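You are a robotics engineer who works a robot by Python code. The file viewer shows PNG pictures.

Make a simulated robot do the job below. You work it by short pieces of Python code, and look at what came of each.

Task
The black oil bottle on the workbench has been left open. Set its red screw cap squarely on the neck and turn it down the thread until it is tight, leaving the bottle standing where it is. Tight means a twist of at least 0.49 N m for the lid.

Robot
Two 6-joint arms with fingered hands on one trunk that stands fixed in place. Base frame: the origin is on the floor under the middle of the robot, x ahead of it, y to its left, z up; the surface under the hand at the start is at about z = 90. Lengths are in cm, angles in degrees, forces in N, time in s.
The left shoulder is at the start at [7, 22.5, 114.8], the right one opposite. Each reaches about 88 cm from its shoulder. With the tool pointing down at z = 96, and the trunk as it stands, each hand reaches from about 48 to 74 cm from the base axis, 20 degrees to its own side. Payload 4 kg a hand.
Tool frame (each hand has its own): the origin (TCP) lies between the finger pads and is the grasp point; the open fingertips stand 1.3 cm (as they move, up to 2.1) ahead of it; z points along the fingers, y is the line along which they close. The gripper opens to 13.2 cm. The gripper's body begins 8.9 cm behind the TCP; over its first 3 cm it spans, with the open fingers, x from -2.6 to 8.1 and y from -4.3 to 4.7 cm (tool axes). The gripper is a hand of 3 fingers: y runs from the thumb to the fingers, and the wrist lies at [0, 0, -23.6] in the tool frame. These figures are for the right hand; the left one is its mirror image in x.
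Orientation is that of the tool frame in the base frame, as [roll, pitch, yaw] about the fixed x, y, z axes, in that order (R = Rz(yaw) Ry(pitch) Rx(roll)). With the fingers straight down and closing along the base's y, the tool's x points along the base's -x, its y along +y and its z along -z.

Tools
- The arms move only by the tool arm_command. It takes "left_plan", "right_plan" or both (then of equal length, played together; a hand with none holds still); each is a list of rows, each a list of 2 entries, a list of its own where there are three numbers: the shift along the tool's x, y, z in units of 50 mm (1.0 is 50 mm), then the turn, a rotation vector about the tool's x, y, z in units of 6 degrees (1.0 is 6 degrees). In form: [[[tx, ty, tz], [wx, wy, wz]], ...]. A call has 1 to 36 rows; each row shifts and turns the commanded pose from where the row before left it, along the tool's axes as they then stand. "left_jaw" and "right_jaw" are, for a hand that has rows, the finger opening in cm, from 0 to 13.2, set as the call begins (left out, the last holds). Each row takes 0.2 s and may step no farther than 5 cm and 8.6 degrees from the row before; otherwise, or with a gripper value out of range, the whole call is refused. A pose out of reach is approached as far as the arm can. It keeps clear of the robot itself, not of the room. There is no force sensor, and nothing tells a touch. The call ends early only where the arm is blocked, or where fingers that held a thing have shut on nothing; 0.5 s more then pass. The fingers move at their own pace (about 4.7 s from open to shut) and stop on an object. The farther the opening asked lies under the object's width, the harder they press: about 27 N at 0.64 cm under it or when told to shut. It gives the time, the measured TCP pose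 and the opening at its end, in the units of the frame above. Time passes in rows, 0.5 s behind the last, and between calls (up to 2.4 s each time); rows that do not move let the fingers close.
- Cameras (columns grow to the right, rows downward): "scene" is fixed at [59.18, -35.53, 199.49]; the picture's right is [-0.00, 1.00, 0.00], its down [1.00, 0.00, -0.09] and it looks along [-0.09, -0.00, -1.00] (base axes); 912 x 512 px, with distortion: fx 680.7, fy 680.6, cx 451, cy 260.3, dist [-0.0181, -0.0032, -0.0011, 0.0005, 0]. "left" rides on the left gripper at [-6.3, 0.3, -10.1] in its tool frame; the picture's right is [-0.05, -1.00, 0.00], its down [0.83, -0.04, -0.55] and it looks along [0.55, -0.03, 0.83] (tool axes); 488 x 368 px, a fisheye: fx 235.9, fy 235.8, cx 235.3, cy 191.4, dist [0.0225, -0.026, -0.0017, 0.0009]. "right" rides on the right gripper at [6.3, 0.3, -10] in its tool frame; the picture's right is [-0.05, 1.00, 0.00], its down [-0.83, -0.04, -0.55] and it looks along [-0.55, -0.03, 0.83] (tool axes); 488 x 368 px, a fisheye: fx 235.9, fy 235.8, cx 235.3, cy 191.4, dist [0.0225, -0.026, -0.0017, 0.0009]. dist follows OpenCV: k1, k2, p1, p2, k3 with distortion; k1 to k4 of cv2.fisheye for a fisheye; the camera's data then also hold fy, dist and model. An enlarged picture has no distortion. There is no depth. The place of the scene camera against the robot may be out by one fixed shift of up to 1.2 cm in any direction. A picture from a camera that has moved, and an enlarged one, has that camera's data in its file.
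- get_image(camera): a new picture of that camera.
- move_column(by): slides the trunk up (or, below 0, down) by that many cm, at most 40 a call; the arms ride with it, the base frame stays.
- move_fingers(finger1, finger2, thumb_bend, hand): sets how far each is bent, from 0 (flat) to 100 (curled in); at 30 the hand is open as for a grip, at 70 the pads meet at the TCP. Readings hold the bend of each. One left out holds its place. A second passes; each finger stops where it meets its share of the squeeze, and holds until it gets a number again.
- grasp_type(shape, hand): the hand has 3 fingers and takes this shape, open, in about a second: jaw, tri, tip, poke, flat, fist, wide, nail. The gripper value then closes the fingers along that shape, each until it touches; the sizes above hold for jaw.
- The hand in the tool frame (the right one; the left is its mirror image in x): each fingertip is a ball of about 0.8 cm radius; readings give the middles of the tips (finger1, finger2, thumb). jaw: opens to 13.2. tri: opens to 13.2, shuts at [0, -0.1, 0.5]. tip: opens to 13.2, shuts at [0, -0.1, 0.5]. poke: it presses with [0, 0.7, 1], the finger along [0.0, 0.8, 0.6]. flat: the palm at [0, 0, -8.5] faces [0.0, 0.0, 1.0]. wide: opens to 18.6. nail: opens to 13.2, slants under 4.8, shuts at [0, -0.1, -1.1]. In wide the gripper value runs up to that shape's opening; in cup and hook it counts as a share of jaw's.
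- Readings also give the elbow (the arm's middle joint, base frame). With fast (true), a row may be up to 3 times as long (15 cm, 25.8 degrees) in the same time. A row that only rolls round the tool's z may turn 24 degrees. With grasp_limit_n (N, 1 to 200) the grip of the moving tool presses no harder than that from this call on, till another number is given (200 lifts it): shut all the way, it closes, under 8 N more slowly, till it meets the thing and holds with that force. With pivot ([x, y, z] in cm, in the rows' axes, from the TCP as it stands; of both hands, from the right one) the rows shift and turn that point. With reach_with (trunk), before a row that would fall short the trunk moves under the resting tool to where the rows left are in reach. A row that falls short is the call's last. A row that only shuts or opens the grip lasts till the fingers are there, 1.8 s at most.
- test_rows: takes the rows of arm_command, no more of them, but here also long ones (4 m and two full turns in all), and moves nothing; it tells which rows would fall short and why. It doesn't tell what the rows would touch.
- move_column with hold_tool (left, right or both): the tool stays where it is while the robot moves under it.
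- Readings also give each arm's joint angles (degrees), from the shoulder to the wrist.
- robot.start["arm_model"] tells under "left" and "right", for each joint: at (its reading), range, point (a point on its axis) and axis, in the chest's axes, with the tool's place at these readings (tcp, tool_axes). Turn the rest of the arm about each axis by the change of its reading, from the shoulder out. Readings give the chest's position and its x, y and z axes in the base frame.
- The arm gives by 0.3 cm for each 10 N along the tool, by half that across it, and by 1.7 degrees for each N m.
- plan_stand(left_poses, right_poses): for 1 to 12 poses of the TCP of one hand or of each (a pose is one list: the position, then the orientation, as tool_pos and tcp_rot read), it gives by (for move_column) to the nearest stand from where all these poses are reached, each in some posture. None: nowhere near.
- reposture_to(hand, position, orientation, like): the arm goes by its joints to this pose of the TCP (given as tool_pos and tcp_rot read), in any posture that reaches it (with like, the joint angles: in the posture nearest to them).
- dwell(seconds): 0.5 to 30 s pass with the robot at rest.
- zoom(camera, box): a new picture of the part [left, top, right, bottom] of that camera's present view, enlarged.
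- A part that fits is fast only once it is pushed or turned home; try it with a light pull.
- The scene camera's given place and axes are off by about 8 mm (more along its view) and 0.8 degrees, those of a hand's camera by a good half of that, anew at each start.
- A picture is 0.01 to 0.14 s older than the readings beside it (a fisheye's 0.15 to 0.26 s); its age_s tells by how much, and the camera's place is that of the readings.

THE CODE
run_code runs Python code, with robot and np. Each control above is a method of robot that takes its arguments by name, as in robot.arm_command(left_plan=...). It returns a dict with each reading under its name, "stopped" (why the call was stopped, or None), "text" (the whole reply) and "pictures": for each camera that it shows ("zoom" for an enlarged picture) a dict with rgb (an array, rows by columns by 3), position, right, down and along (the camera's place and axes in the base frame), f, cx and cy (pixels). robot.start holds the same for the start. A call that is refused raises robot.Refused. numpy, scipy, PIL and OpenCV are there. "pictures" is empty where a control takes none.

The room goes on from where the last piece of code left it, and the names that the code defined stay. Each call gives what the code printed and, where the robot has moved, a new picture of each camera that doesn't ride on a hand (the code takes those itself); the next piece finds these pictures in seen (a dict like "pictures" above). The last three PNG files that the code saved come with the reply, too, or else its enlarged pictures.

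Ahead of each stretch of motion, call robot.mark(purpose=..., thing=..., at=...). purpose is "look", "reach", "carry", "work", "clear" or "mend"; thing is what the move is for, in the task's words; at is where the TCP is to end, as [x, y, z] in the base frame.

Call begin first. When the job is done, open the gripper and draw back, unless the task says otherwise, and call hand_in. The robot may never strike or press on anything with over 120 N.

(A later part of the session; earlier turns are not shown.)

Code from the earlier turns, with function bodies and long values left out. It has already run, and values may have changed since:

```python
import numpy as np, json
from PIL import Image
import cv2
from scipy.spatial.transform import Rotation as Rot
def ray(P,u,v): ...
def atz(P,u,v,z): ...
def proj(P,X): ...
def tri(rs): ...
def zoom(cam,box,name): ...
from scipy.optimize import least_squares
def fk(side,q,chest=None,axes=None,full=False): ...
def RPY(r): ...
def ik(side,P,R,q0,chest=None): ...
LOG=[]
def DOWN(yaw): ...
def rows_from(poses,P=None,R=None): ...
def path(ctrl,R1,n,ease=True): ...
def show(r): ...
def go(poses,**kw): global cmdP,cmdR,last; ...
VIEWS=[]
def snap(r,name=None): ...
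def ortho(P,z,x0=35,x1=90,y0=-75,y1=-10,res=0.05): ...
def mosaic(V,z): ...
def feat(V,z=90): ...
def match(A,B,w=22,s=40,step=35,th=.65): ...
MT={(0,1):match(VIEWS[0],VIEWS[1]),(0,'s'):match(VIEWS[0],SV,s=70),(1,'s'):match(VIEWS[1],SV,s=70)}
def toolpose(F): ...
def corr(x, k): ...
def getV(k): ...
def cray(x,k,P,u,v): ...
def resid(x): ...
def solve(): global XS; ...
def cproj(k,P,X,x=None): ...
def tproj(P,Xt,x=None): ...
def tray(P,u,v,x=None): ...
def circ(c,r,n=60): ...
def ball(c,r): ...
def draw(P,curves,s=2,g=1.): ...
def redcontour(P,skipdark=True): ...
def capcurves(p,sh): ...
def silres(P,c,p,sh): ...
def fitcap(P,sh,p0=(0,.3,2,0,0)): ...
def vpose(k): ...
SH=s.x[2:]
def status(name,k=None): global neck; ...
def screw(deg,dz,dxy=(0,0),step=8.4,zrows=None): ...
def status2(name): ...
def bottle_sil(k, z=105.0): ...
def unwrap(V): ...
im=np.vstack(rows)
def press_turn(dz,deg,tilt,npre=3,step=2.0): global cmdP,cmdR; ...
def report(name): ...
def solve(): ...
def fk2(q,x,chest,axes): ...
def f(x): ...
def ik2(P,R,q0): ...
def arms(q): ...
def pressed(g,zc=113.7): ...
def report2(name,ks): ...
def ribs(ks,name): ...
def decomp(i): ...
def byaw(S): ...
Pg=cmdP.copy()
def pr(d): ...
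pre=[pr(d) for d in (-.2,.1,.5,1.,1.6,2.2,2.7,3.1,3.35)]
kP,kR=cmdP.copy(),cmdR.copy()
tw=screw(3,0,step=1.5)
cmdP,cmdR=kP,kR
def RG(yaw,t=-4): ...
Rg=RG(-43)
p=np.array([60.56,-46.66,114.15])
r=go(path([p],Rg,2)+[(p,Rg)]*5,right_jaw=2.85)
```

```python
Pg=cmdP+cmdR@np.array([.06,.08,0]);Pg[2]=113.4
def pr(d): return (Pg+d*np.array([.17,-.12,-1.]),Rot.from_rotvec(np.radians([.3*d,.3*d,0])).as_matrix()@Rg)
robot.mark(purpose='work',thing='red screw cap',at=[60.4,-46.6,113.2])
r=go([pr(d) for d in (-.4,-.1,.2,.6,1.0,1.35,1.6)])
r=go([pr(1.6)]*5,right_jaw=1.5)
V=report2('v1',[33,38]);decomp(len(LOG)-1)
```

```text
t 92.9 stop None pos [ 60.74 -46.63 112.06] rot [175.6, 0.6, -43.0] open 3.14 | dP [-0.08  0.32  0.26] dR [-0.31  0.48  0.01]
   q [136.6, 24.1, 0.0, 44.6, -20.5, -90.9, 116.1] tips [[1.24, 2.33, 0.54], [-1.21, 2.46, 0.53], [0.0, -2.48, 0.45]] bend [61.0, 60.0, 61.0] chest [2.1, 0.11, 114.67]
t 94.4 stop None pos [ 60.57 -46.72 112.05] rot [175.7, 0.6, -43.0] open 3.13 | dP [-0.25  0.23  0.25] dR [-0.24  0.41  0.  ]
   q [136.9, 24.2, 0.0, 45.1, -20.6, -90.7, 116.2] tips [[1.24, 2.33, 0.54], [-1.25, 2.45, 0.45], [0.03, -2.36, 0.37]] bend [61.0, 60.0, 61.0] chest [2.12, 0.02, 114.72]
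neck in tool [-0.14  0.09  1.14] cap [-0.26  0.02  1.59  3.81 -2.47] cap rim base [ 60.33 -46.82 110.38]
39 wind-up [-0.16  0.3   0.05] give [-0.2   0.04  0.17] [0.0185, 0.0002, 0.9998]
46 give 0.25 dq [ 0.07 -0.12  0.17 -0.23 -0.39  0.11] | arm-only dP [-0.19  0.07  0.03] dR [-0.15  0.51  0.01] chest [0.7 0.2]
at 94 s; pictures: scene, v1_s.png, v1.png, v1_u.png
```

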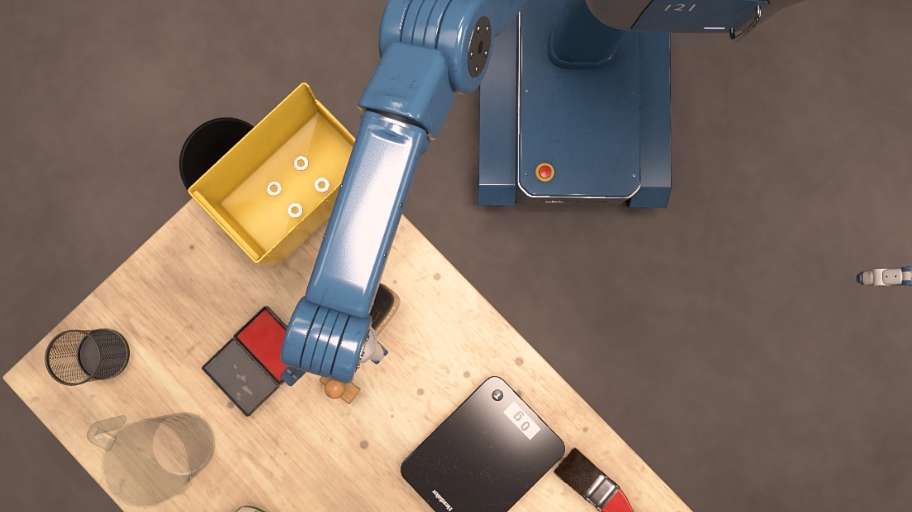

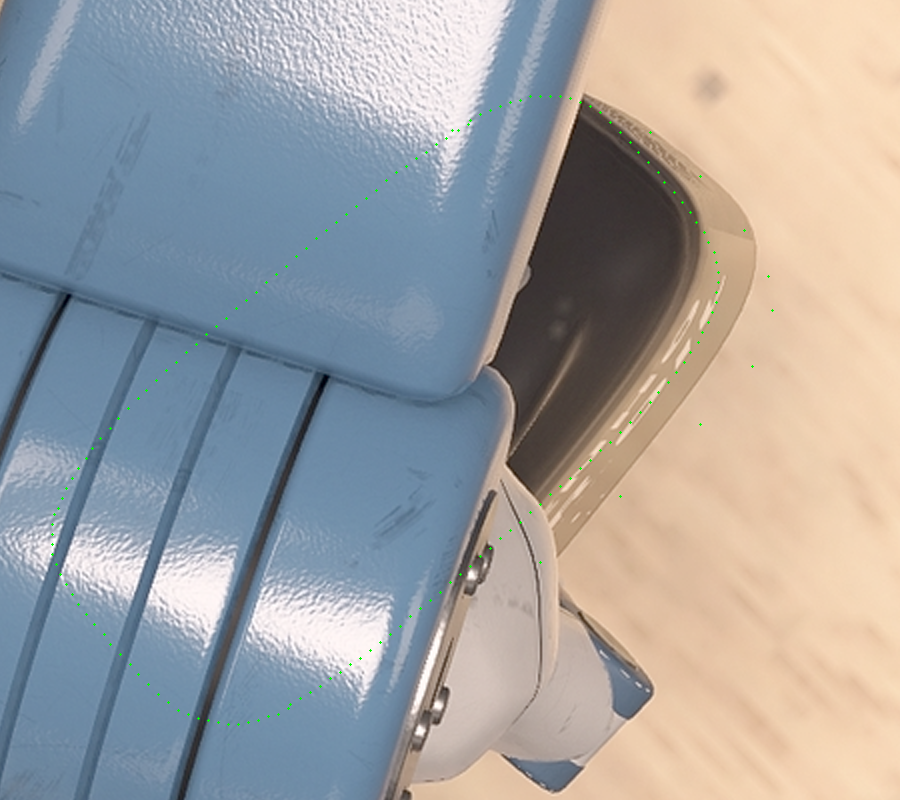

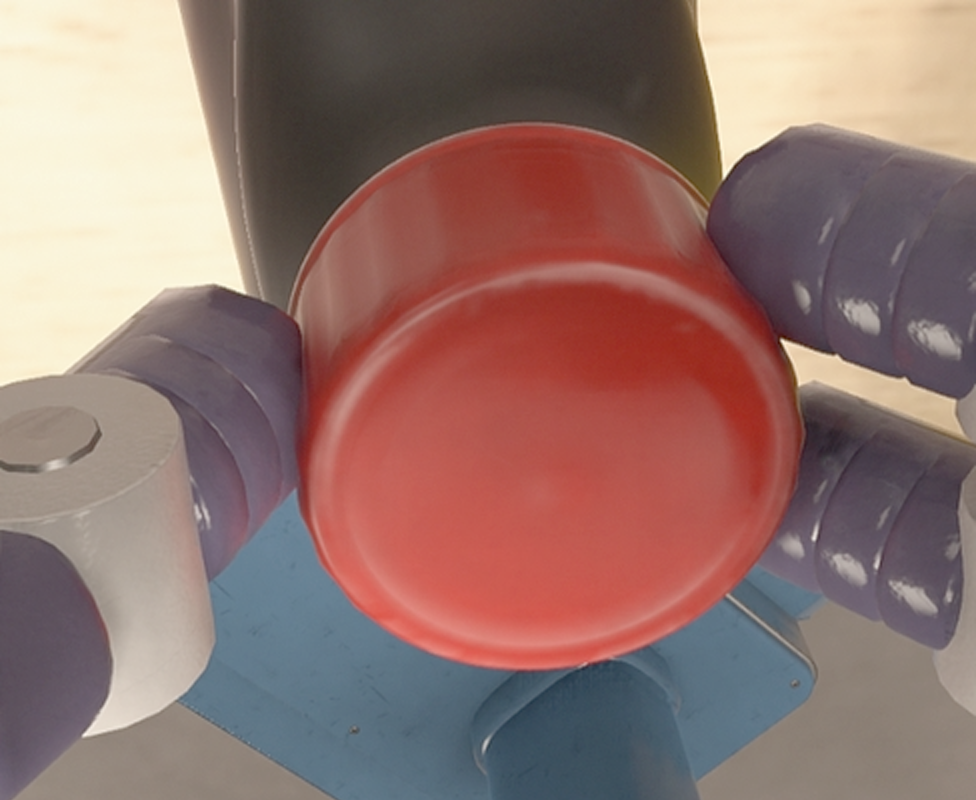

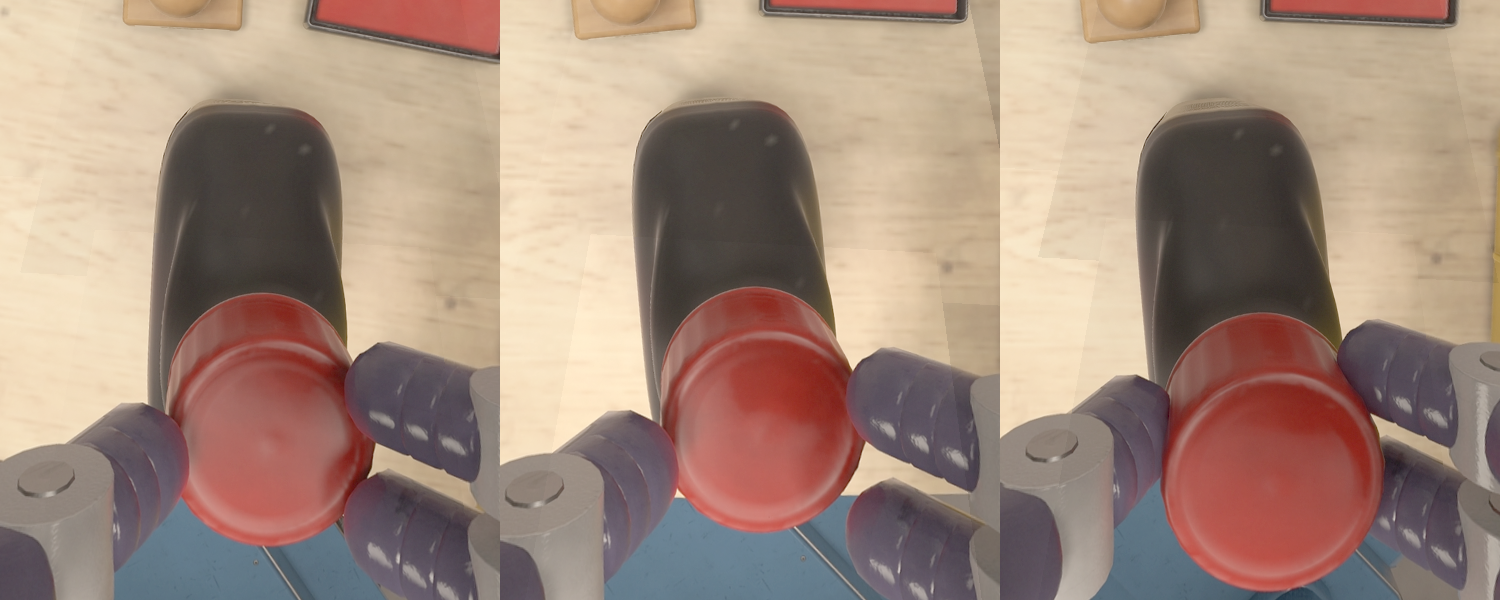

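```python
robot.mark(purpose='mend',thing='red screw cap',at=[60.4,-46.6,113.25])
Rg=RG(-43,-3);p=np.array([60.56,-46.74,113.22])
r=go([(cmdP.copy(),cmdR)]+path([p],Rg,3)+[(p,Rg)]*3,right_jaw=4.0)
V=report2('g9',[27,39]);print(len(VIEWS)-1)
```

```text
t 97.1 stop None pos [ 60.55 -46.77 113.27] rot [176.7, -0.1, -43.0] open 3.93 | dP [-0.01 -0.03  0.05] dR [-0.24  0.38 -0.  ]
   q [139.0, 24.3, 0.0, 45.9, -20.8, -90.9, 116.4] tips [[1.15, 2.74, 0.54], [-1.21, 2.81, 0.53], [0.0, -2.96, 0.38]] bend [58.0, 58.0, 58.0] chest [2.23, -0.01, 114.76]
neck in tool [ 0.07 -0.07  2.38] cap [-0.04 -0.11  2.87  3.04 -0.75] cap rim base [ 60.33 -46.85 110.35]
40 wind-up [-0.26  0.42  0.04] give [-0.16 -0.1   0.01] [0.0192, 0.0, 0.9998]
40
at 97 s; pictures: scene, g9_s.png, g9.png, g9_u.png
```

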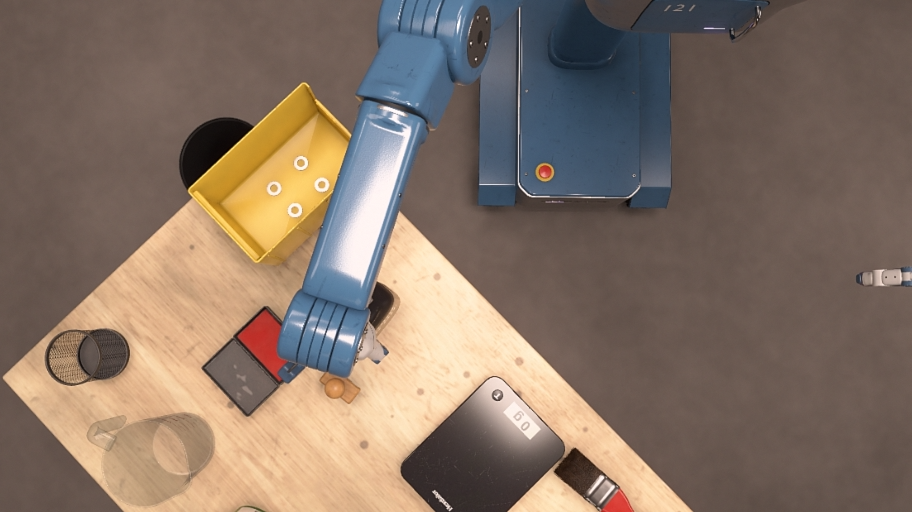

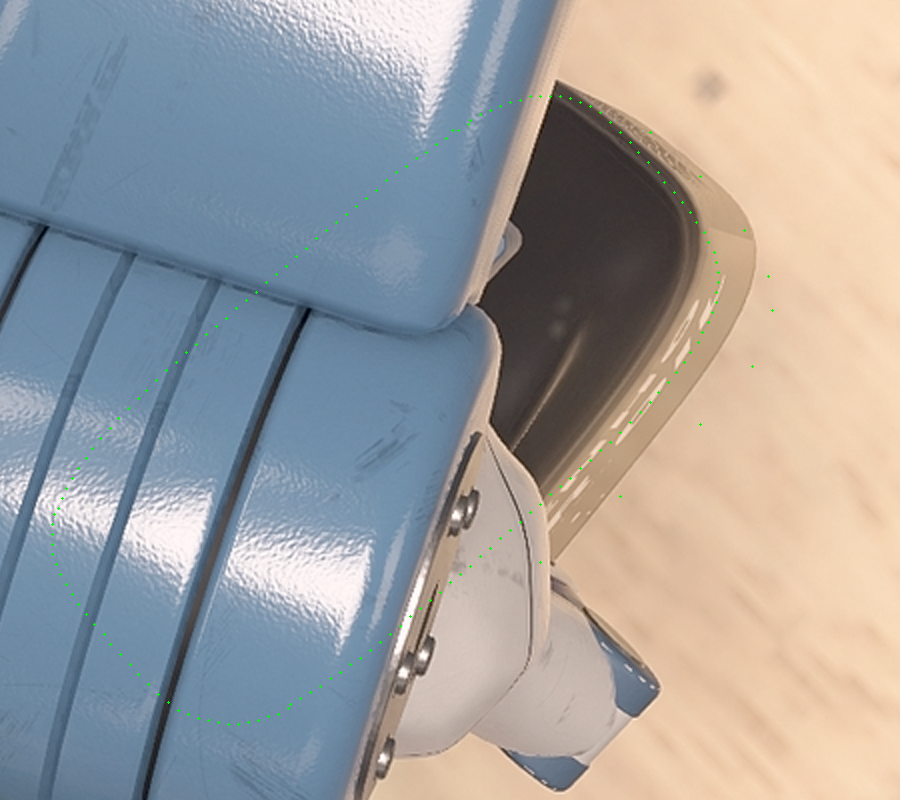

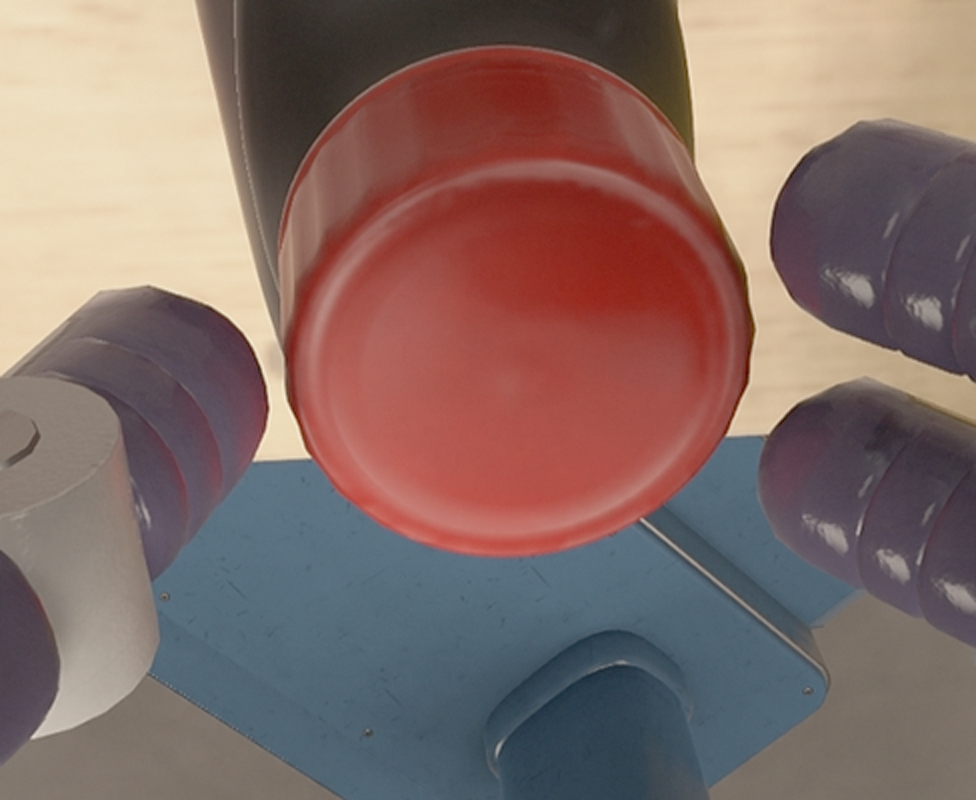

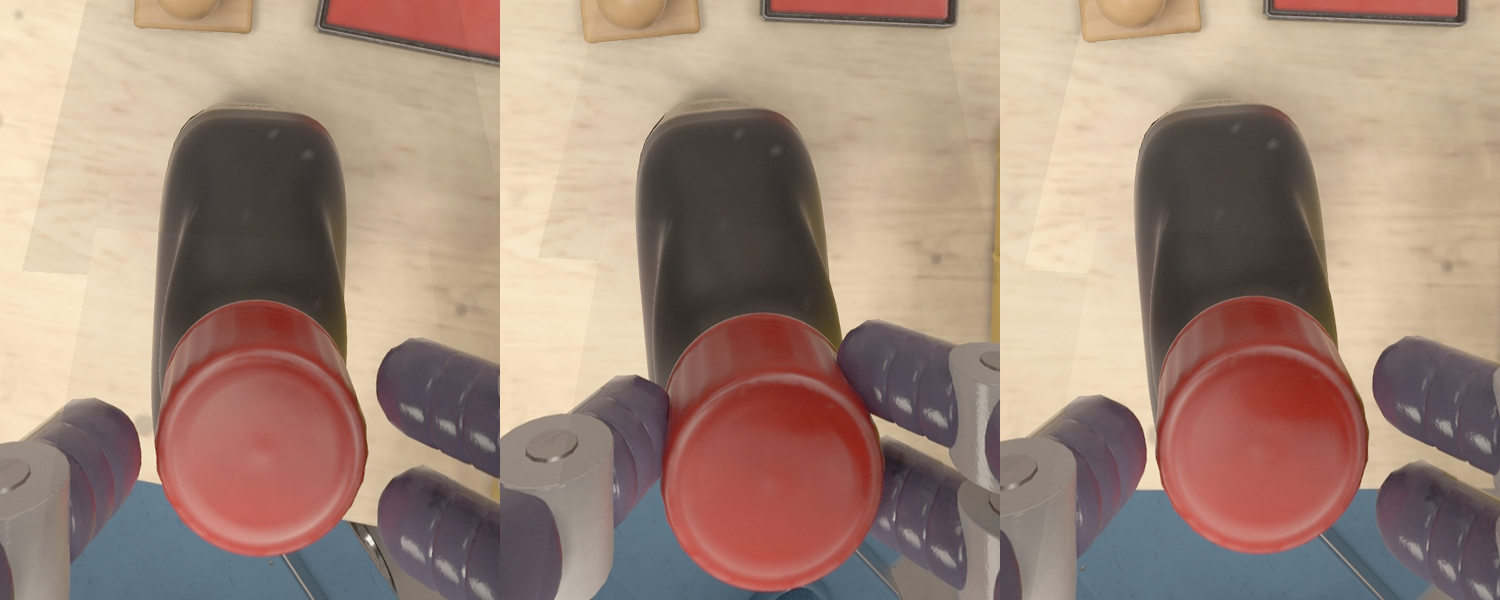

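```python
p=cmdP+cmdR@np.array([-.06,-.1,-.08])
r=go([(p,cmdR)]*8,right_jaw=0)
V=report2('w0',[28,40]);decomp(len(LOG)-1)
def geom(k):
    V=VIEWS[k];p=fitcap(V['C'],SH)[0];P,R=vpose(k);c=P+R@p[:3]
    for t in V['r']['right_fingertips']:
        w=P+R@np.array(t)-c;print('  radial %.2f height %.2f'%(np.hypot(w[0],w[1]),w[2]),end=';')
    print()
for k in (24,28,33,34,len(VIEWS)-1): geom(k)
```

```text
t 99.2 stop None pos [ 60.38 -46.6  113.58] rot [176.8, -0.2, -43.0] open 2.67 | dP [-0.21  0.02  0.29] dR [-0.23  0.24 -0.  ]
   q [139.2, 24.1, 0.0, 45.7, -20.7, -91.0, 116.5] tips [[1.21, 2.07, 0.45], [-1.17, 1.94, 0.4], [0.02, -1.54, 0.07]] bend [63.0, 63.0, 63.0] chest [2.07, -0.03, 114.71]
neck in tool [ 0.16 -0.01  2.82] cap [ 0.07 -0.11  3.31  2.03  1.24] cap rim base [ 60.38 -46.82 110.35]
41 wind-up [-0.28  0.19  0.  ] give [-0.21 -0.09  0.37] [0.0185, 0.0003, 0.9998]
48 give 0.29 dq [ 0.21 -0.12 -0.16 -0.36 -0.51  0.07] | arm-only dP [-0.16 -0.05  0.32] dR [-0.33  0.23 -0.06] chest [0.7 0.3]
  radial 2.60 height 2.04;  radial 2.58 height 2.04;  radial 2.51 height 2.23;
  radial 2.34 height 2.80;  radial 2.31 height 2.77;  radial 1.61 height 3.09;
  radial 2.36 height 2.84;  radial 2.38 height 2.97;  radial 2.27 height 2.90;
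  radial 2.33 height 2.81;  radial 2.41 height 2.60;  radial 2.31 height 2.65;
  radial 2.31 height 2.98;  radial 2.26 height 3.01;  radial 1.61 height 3.15;
at 99 s; pictures: scene, w0_s.png, w0.png, w0_u.png
```

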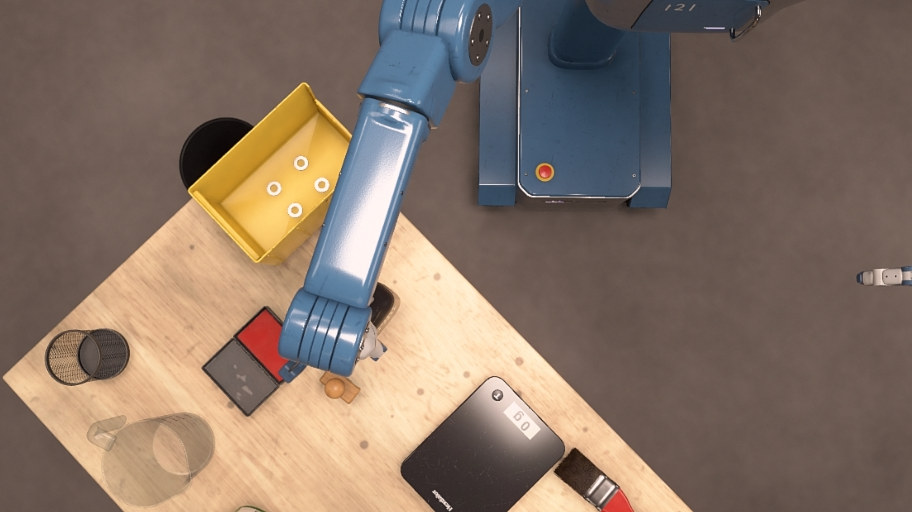

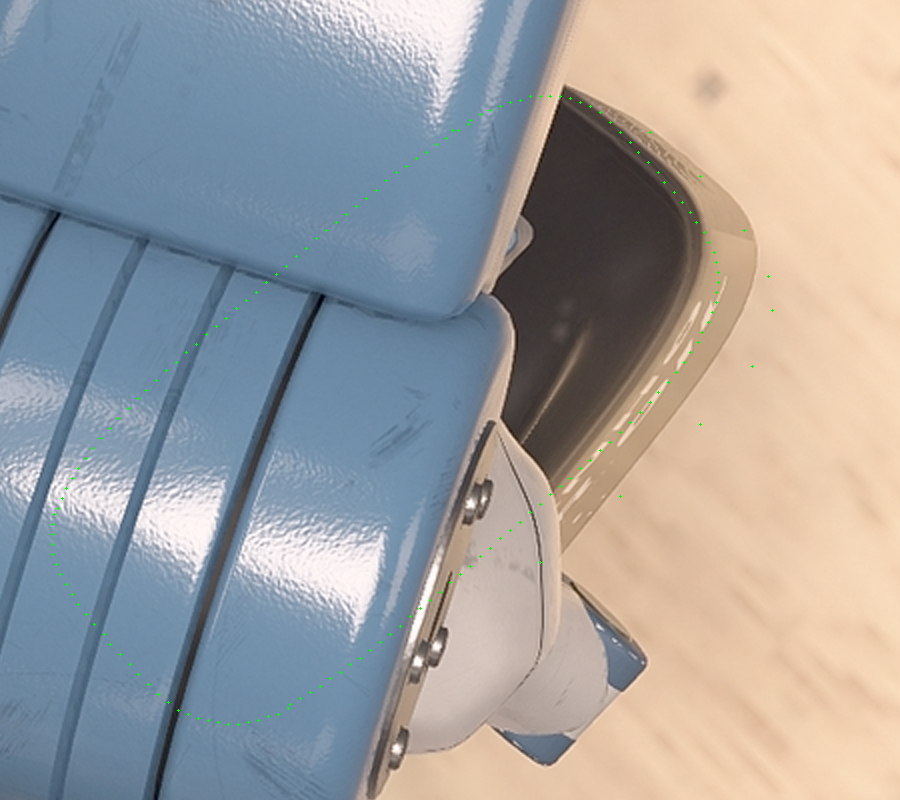

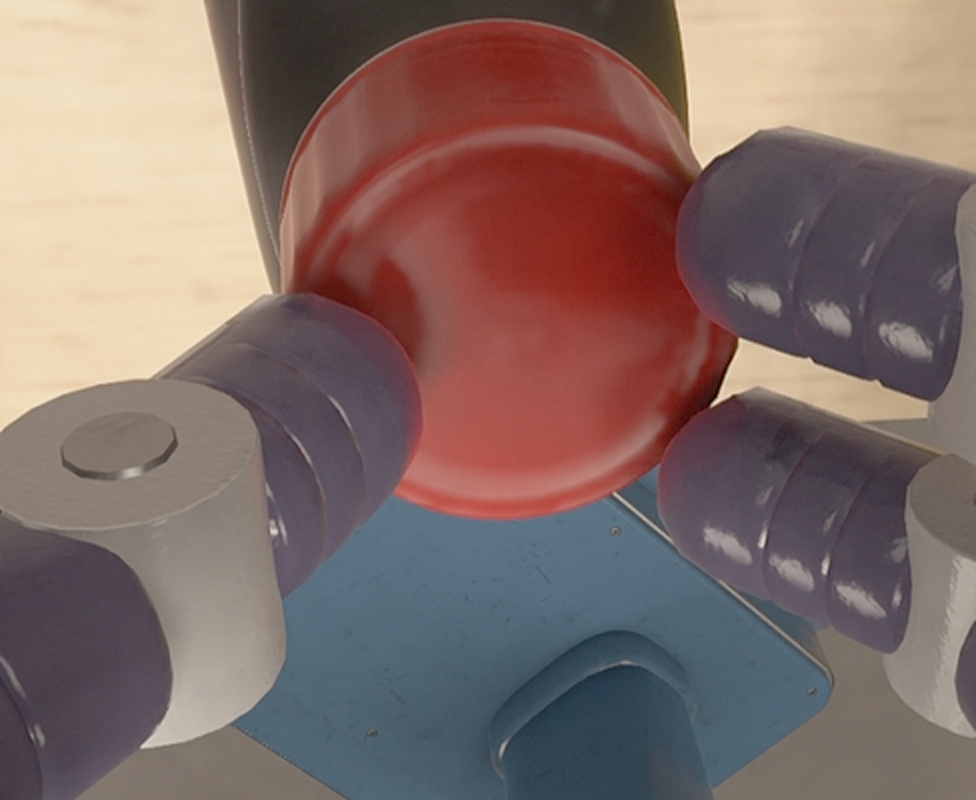

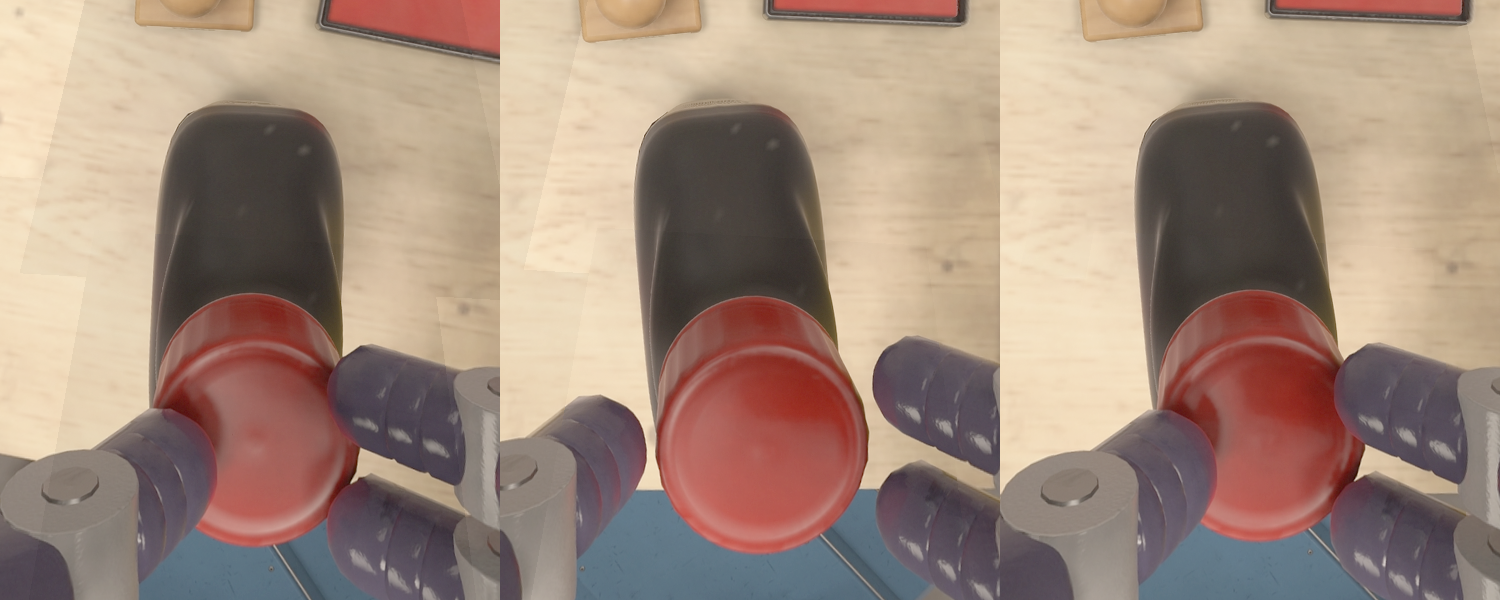

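```python
from scipy.ndimage import map_coordinates
def world_top(k,z,c,half=8,res=.02):
    V=VIEWS[k];xs=np.arange(-half,half,res);X,Y=np.meshgrid(xs+c[0],xs+c[1],indexing='ij');W=np.stack([X.ravel(),Y.ravel(),np.full(X.size,z)],1)
    out=np.zeros(X.shape+(3,),np.uint8)
    for i in (0,1,6,7,4,3):
        T=V['tiles'][i];uv=cproj(k,T,W).astype(np.float32);mx=uv[:,0].reshape(X.shape);my=uv[:,1].reshape(X.shape)
        m=(mx>1)&(mx<486)&(my>1)&(my<486);out[m]=cv2.remap(T['rgb'],mx,my,cv2.INTER_LINEAR)[m]
    return out
def capxy(k):
    V=VIEWS[k];P,R=vpose(k);c=redcontour(V['C']);zt=R.T@[0,0,-1];til=np.degrees([-zt[1],zt[0]])
    s=least_squares(lambda a:np.r_[silres(V['C'],c,np.r_[R.T@(a-P),til],SH),(a[2]-110.33)*20],[60.3,-46.9,110.33],loss='cauchy');return s.x
def polar(k):
    V=VIEWS[k];c=capxy(k);P,R=vpose(k);yaw=np.degrees(np.arctan2(R[1,0],R[0,0]))
    a=np.radians(yaw-np.arange(-60,60,.1))
    A,H=np.meshgrid(a,np.linspace(.3,1.8,50));W=np.stack([1.92*np.cos(A).ravel(),1.92*np.sin(A).ravel(),H.ravel()],1)+c
    uv=cproj(k,V['N'],W).astype(np.float32);im=cv2.remap(V['N']['rgb'],uv[:,0].reshape(A.shape),uv[:,1].reshape(A.shape),cv2.INTER_CUBIC)
    g=cv2.GaussianBlur(np.log(im[...,1].astype(np.float32)+5),(0,0),3,sigmaY=5);e=np.clip(128+(g-cv2.GaussianBlur(g,(0,0),40,sigmaY=.1))*900,0,255).astype(np.uint8)
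    A,Q=np.meshgrid(a,np.linspace(4.2,6.4,70));W=np.stack([(Q*np.cos(A)).ravel()+c[0],(Q*np.sin(A)).ravel()+c[1],np.full(A.size,ZS_)],1)
    T=V['tiles'][3];uv=cproj(k,T,W).astype(np.float32);b=cv2.remap(T['rgb'],uv[:,0].reshape(A.shape),uv[:,1].reshape(A.shape),cv2.INTER_CUBIC)
    return yaw,e,b
# height of the two scuffs on the shoulder, from two views with the bottle unmoved (20 and 23)
def spots(k):
    T=VIEWS[k]['tiles'][3];g=T['rgb'].astype(np.float32).mean(2);m=cv2.erode((cv2.medianBlur(g.astype(np.uint8),21)<60).astype(np.uint8),np.ones((21,21)))
    h=(cv2.GaussianBlur(g,(0,0),2.5)-cv2.GaussianBlur(g,(0,0),5))*m;o=[]
    for _ in range(2):
        v,u=np.unravel_index(h.argmax(),h.shape);w=np.clip(h[v-5:v+6,u-5:u+6]-.5*h[v,u],0,None);yy,xx=np.mgrid[-5:6,-5:6]
        o.append((u+(w*xx).sum()/w.sum(),v+(w*yy).sum()/w.sum()));h[max(0,v-15):v+16,max(0,u-15):u+16]=0
    return sorted(o)
ks=[11,14,16,17,18,20,23,24,26,27,32,34,36,40];rows=[];ZS_=106.0
for k in ks:
    c=capxy(k);out=[]
    for u,v in spots(k):
        o,d=cray(XS,k,VIEWS[k]['tiles'][3],u,v);w=o+d*(ZS_-o[2])/d[2]-c;out+=[np.hypot(w[0],w[1]),np.degrees(np.arctan2(w[1],w[0]))]
    yaw,e,b=polar(k);ba=(out[1]+out[3])/2;print(k,c,'yaw %.2f'%yaw,np.array(out),'hand-bottle %.2f'%(ba-yaw))
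    sh=int(round((ba-yaw+25)*10));rows.append(cv2.putText(np.roll(np.pad(e,((0,4),(250,250))),sh,1),str(k),(5,35),0,1,255,2))
im=np.dstack([np.vstack(rows)]*3)
for x in range(0,im.shape[1],100): im[::4,x]=(0,255,0)
Image.fromarray(im).save('rel.png')
```

```text
Traceback (most recent call last):
  File "code55", line 33, in <module>
    for u,v in spots(k):
               ~~~~~^^^
  File "code55", line 28, in spots
    o.append((u+(w*xx).sum()/w.sum(),v+(w*yy).sum()/w.sum()));h[max(0,v-15):v+16,max(0,u-15):u+16]=0
                 ~^~~
ValueError: operands could not be broadcast together with shapes (6,11) (11,11)
at 99 s; pictures: none, as the robot has not moved
```

```python
def spots(k,c):
    T=VIEWS[k]['tiles'][3];g=T['rgb'].astype(np.float32).mean(2)
    med=cv2.medianBlur(g.astype(np.uint8),21);m=cv2.erode((med<60).astype(np.uint8),np.ones((25,25)));m[:8]=0;m[-8:]=0;m[:,:8]=0;m[:,-8:]=0
    ring=np.zeros_like(m)
    cv2.fillPoly(ring,[cproj(k,T,circ([c[0],c[1],ZS_],5.5)).astype(np.int32)],1);cv2.fillPoly(ring,[cproj(k,T,circ([c[0],c[1],ZS_],4.5)).astype(np.int32)],0)
    b=T['rgb'][...,2].astype(np.float32);h=(cv2.GaussianBlur(b,(0,0),2.5)-cv2.GaussianBlur(b,(0,0),5))*m*ring;o=[]
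    for _ in range(2):
        v,u=np.unravel_index(h.argmax(),h.shape);w=np.clip(h[v-5:v+6,u-5:u+6]-.5*h[v,u],0,None);yy,xx=np.mgrid[-5:6,-5:6]
        o.append((u+(w*xx).sum()/w.sum(),v+(w*yy).sum()/w.sum()));h[max(0,v-15):v+16,max(0,u-15):u+16]=0
    return sorted(o)
def relplot(ks):
    rows=[]
    for k in ks:
        c=capxy(k);out=[]
        for u,v in spots(k,c):
            o,d=cray(XS,k,VIEWS[k]['tiles'][3],u,v);w=o+d*(ZS_-o[2])/d[2]-c;out+=[np.hypot(w[0],w[1]),np.degrees(np.arctan2(w[1],w[0]))]
        yaw,e,b=polar(k);ba=(out[1]+out[3])/2;print(k,c,'yaw %.2f'%yaw,np.array(out),'bottle %.2f'%ba,'bottle-hand %.2f'%(ba-yaw))
        sh=int(round((ba-yaw+25)*10));rows.append(cv2.putText(np.ascontiguousarray(np.roll(np.pad(e,((0,4),(250,250))),sh,1)),str(k),(5,35),0,1,255,2))
    im=np.dstack([np.vstack(rows)]*3)
    for x in range(0,im.shape[1],100): im[::4,x]=(0,255,0)
    Image.fromarray(im).save('rel.png')
relplot(ks)
for j in (0,1): print(tri([cray(XS,k,VIEWS[k]['tiles'][3],*spots(k,capxy(k))[j]) for k in (20,23,24)]))
```

```text
11 [ 60.46 -47.06 110.4 ] yaw -7.10 [  5.25 -57.25   4.96 -70.26] bottle -63.75 bottle-hand -56.65
14 [ 60.23 -46.96 110.37] yaw -54.84 [   5.26  -92.46    4.96 -105.54] bottle -99.00 bottle-hand -44.16
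16 [ 60.3  -46.91 110.36] yaw -68.57 [   5.26 -100.99    4.95 -114.  ] bottle -107.49 bottle-hand -38.92
17 [ 60.24 -46.87 110.36] yaw -76.21 [   5.26 -104.49    4.94 -117.49] bottle -110.99 bottle-hand -34.78
18 [ 60.2  -46.81 110.35] yaw -84.34 [   5.25 -106.66    4.92 -119.56] bottle -113.11 bottle-hand -28.77
20 [ 60.27 -46.97 110.33] yaw -8.84 [  5.25 -35.83   4.93 -48.64] bottle -42.23 bottle-hand -33.39
23 [ 60.26 -46.94 110.35] yaw -20.76 [  5.26 -36.41   4.92 -48.98] bottle -42.69 bottle-hand -21.94
24 [ 60.25 -46.99 110.36] yaw -20.70 [  5.26 -36.78   4.92 -49.39] bottle -43.08 bottle-hand -22.38
26 [ 60.28 -46.91 110.36] yaw -36.24 [  5.27 -39.08   4.91 -51.45] bottle -45.27 bottle-hand -9.02
27 [ 60.24 -46.93 110.35] yaw -33.86 [  5.26 -40.99   4.91 -53.25] bottle -47.12 bottle-hand -13.26
32 [ 60.36 -46.8  110.35] yaw -34.17 [  5.26 -41.11   4.91 -53.56] bottle -47.34 bottle-hand -13.16
34 [ 60.36 -46.79 110.36] yaw -37.28 [  5.26 -41.13   4.92 -53.59] bottle -47.36 bottle-hand -10.08
36 [ 60.4  -46.77 110.34] yaw -43.08 [  5.26 -42.07   4.91 -54.28] bottle -48.18 bottle-hand -5.10
40 [ 60.34 -46.85 110.35] yaw -42.95 [  5.26 -42.11   4.91 -54.47] bottle -48.29 bottle-hand -5.34
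(array([ 64.66, -49.92, 107.42]), [np.float64(0.10832324520408955), np.float64(0.025327596364413785), np.float64(0.0851444795448684)])
(array([ 63.81, -50.4 , 107.89]), [np.float64(0.10454567445326818), np.float64(0.027357509123104588), np.float64(0.07965289604142947)])
at 99 s; pictures: rel.png
```

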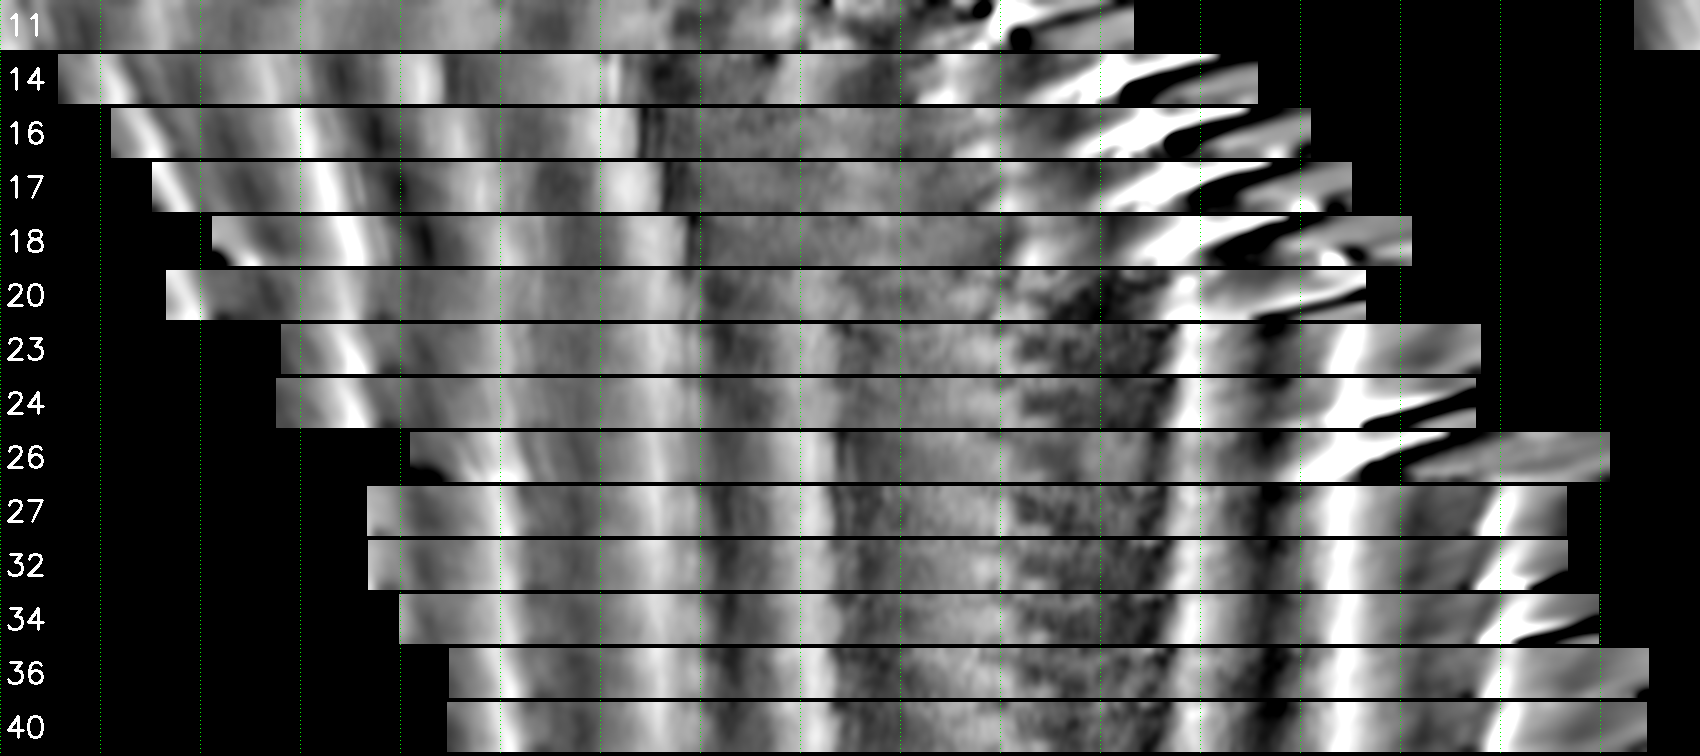

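```python
robot.mark(purpose='mend',thing='red screw cap',at=[60.35,-46.85,104.5])
Rg=RG(-38,0);p0=np.array([60.48,-46.85,113.9])
r=go(path([p0],Rg,4)+[(p0,Rg)]*4,right_jaw=10.5)
print(r['right_opening'])
poses=path([[60.48,-46.9,104.9]],Rg,8);poses+=[poses[-1]]*2
print(robot.test_rows(right_plan=rows_from(poses))['text'])
assert r['stopped'] is None and r['right_opening']>7
r=go(poses)
V=snap(r,'x1.png');feat(V);k=len(VIEWS)-1
for a in (0,1,4,40): MT[(a,k)]=match(getV(a),V)
solve();P,R=vpose(k);print(k,P,P-cmdP,'cap top in tool',R.T@(np.array([60.35,-46.84,112.55])-P),np.degrees(Rot.from_matrix(R@DOWN(-38).T).as_rotvec()))
PZ=zoom('right',[150,230,350,368],'x2.png');Image.fromarray(draw(PZ,[],g=.5)).save('x2.png')
```

```text
t 100.9 stop None pos [ 60.34 -46.69 113.97] rot [179.7, 0.0, -38.2] open 10.67 | dP [-0.14  0.16  0.07] dR [-0.19  0.44 -0.2 ]
   q [140.7, 25.6, 0.0, 46.8, -19.4, -89.9, 111.0] tips [[1.18, 6.0, 0.55], [-1.13, 6.01, 0.42], [0.02, -6.24, 0.45]] bend [38.0, 39.0, 37.0] chest [2.11, -0.05, 114.71]
10.67
every row is in reach
right fingertips at the last pose, as now bent (base frame): [[57.6, -52.3, 104.4], [55.7, -50.8, 104.5], [64.1, -42.0, 104.6]]
t 103.2 stop None pos [ 60.31 -46.99 105.08] rot [179.8, 0.0, -38.2] open 10.67 | dP [-0.17 -0.09  0.18] dR [-0.11  0.37 -0.2 ]
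   q [139.7, 28.8, 0.0, 60.2, -22.0, -75.7, 113.9] tips [[1.18, 6.0, 0.55], [-1.13, 6.01, 0.42], [0.02, -6.24, 0.45]] bend [38.0, 39.0, 37.0] chest [2.19, 0.1, 114.62]
42 [ 60.29 -47.07 105.04] [-0.19 -0.17  0.14] cap top in tool [-0.1  -0.2  -7.51] [-0.11  0.06 -0.13]
at 103 s; pictures: scene, x1.png, x2.png
```

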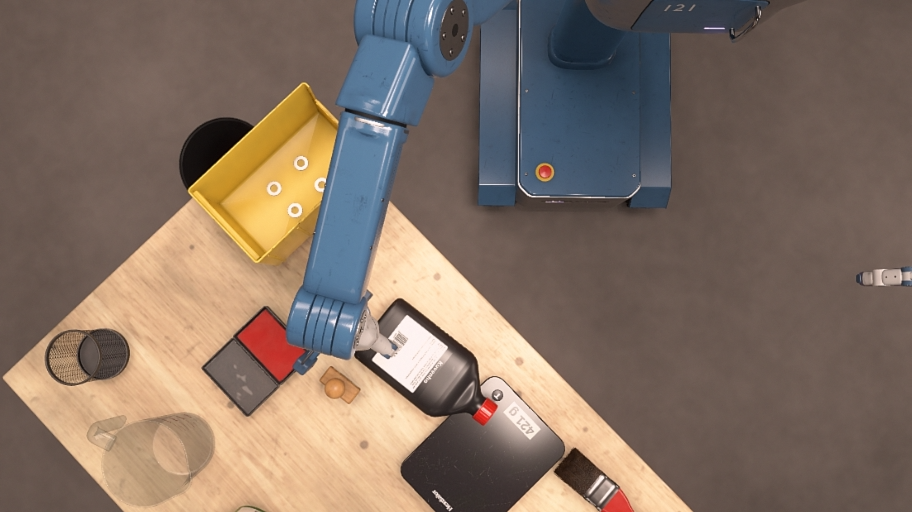

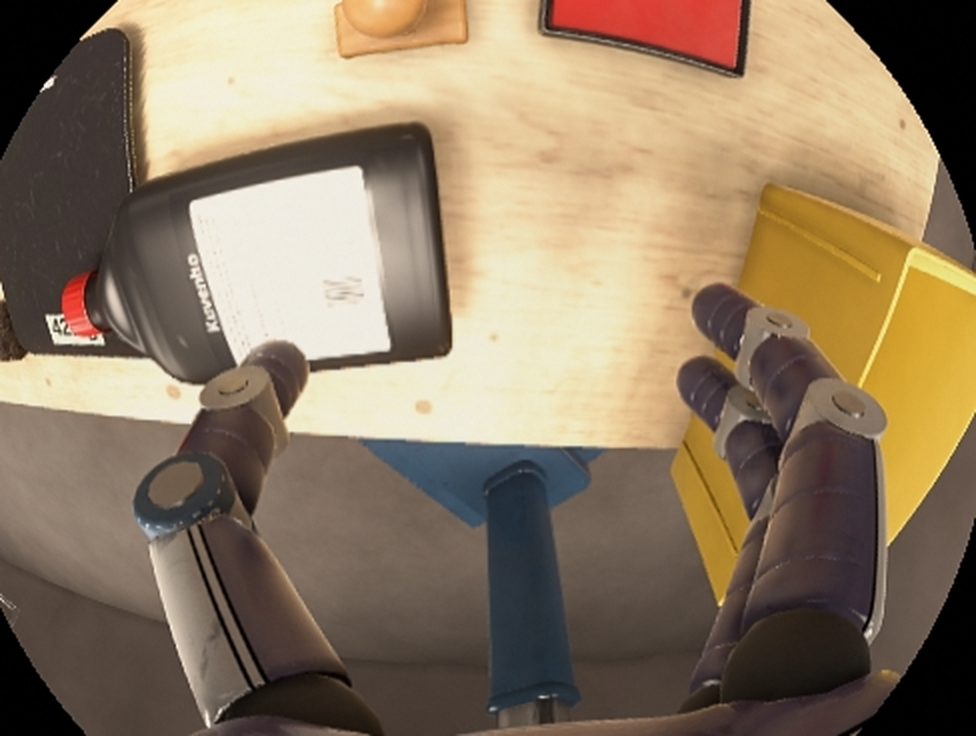

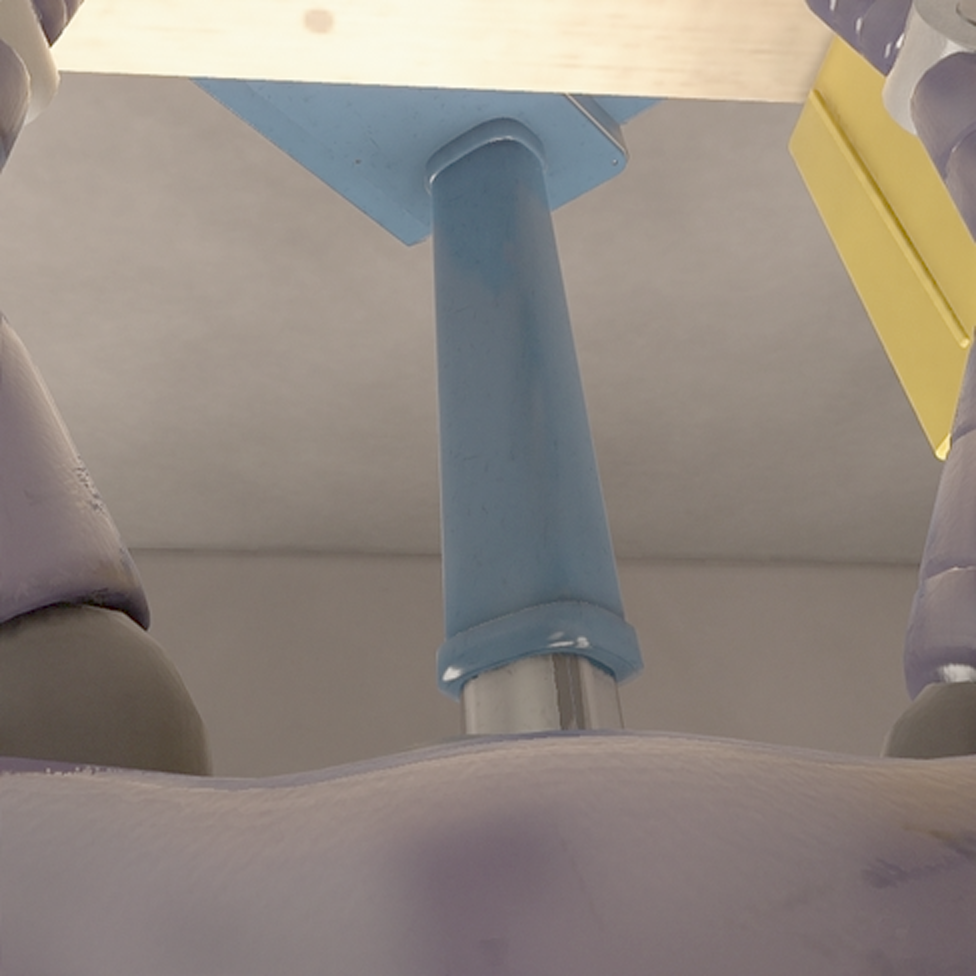

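```python
KB=len(VIEWS)-1
SB=zoom('scene',[335,285,585,435],'y1.png')
HB=zoom('right',[20,30,250,230],'y2.png')
HC=zoom('right',[15,115,85,185],'y3.png')
Image.fromarray(draw(SB,[],g=.7)).save('y1.png');Image.fromarray(draw(HB,[],g=.7)).save('y2.png');Image.fromarray(draw(HC,[],g=.7)).save('y3.png')
print(SB['rgb'].shape,HB['rgb'].shape)
```

```text
(514, 912, 3) (488, 488, 3)
at 103 s; pictures: y1.png, y2.png, y3.png
```

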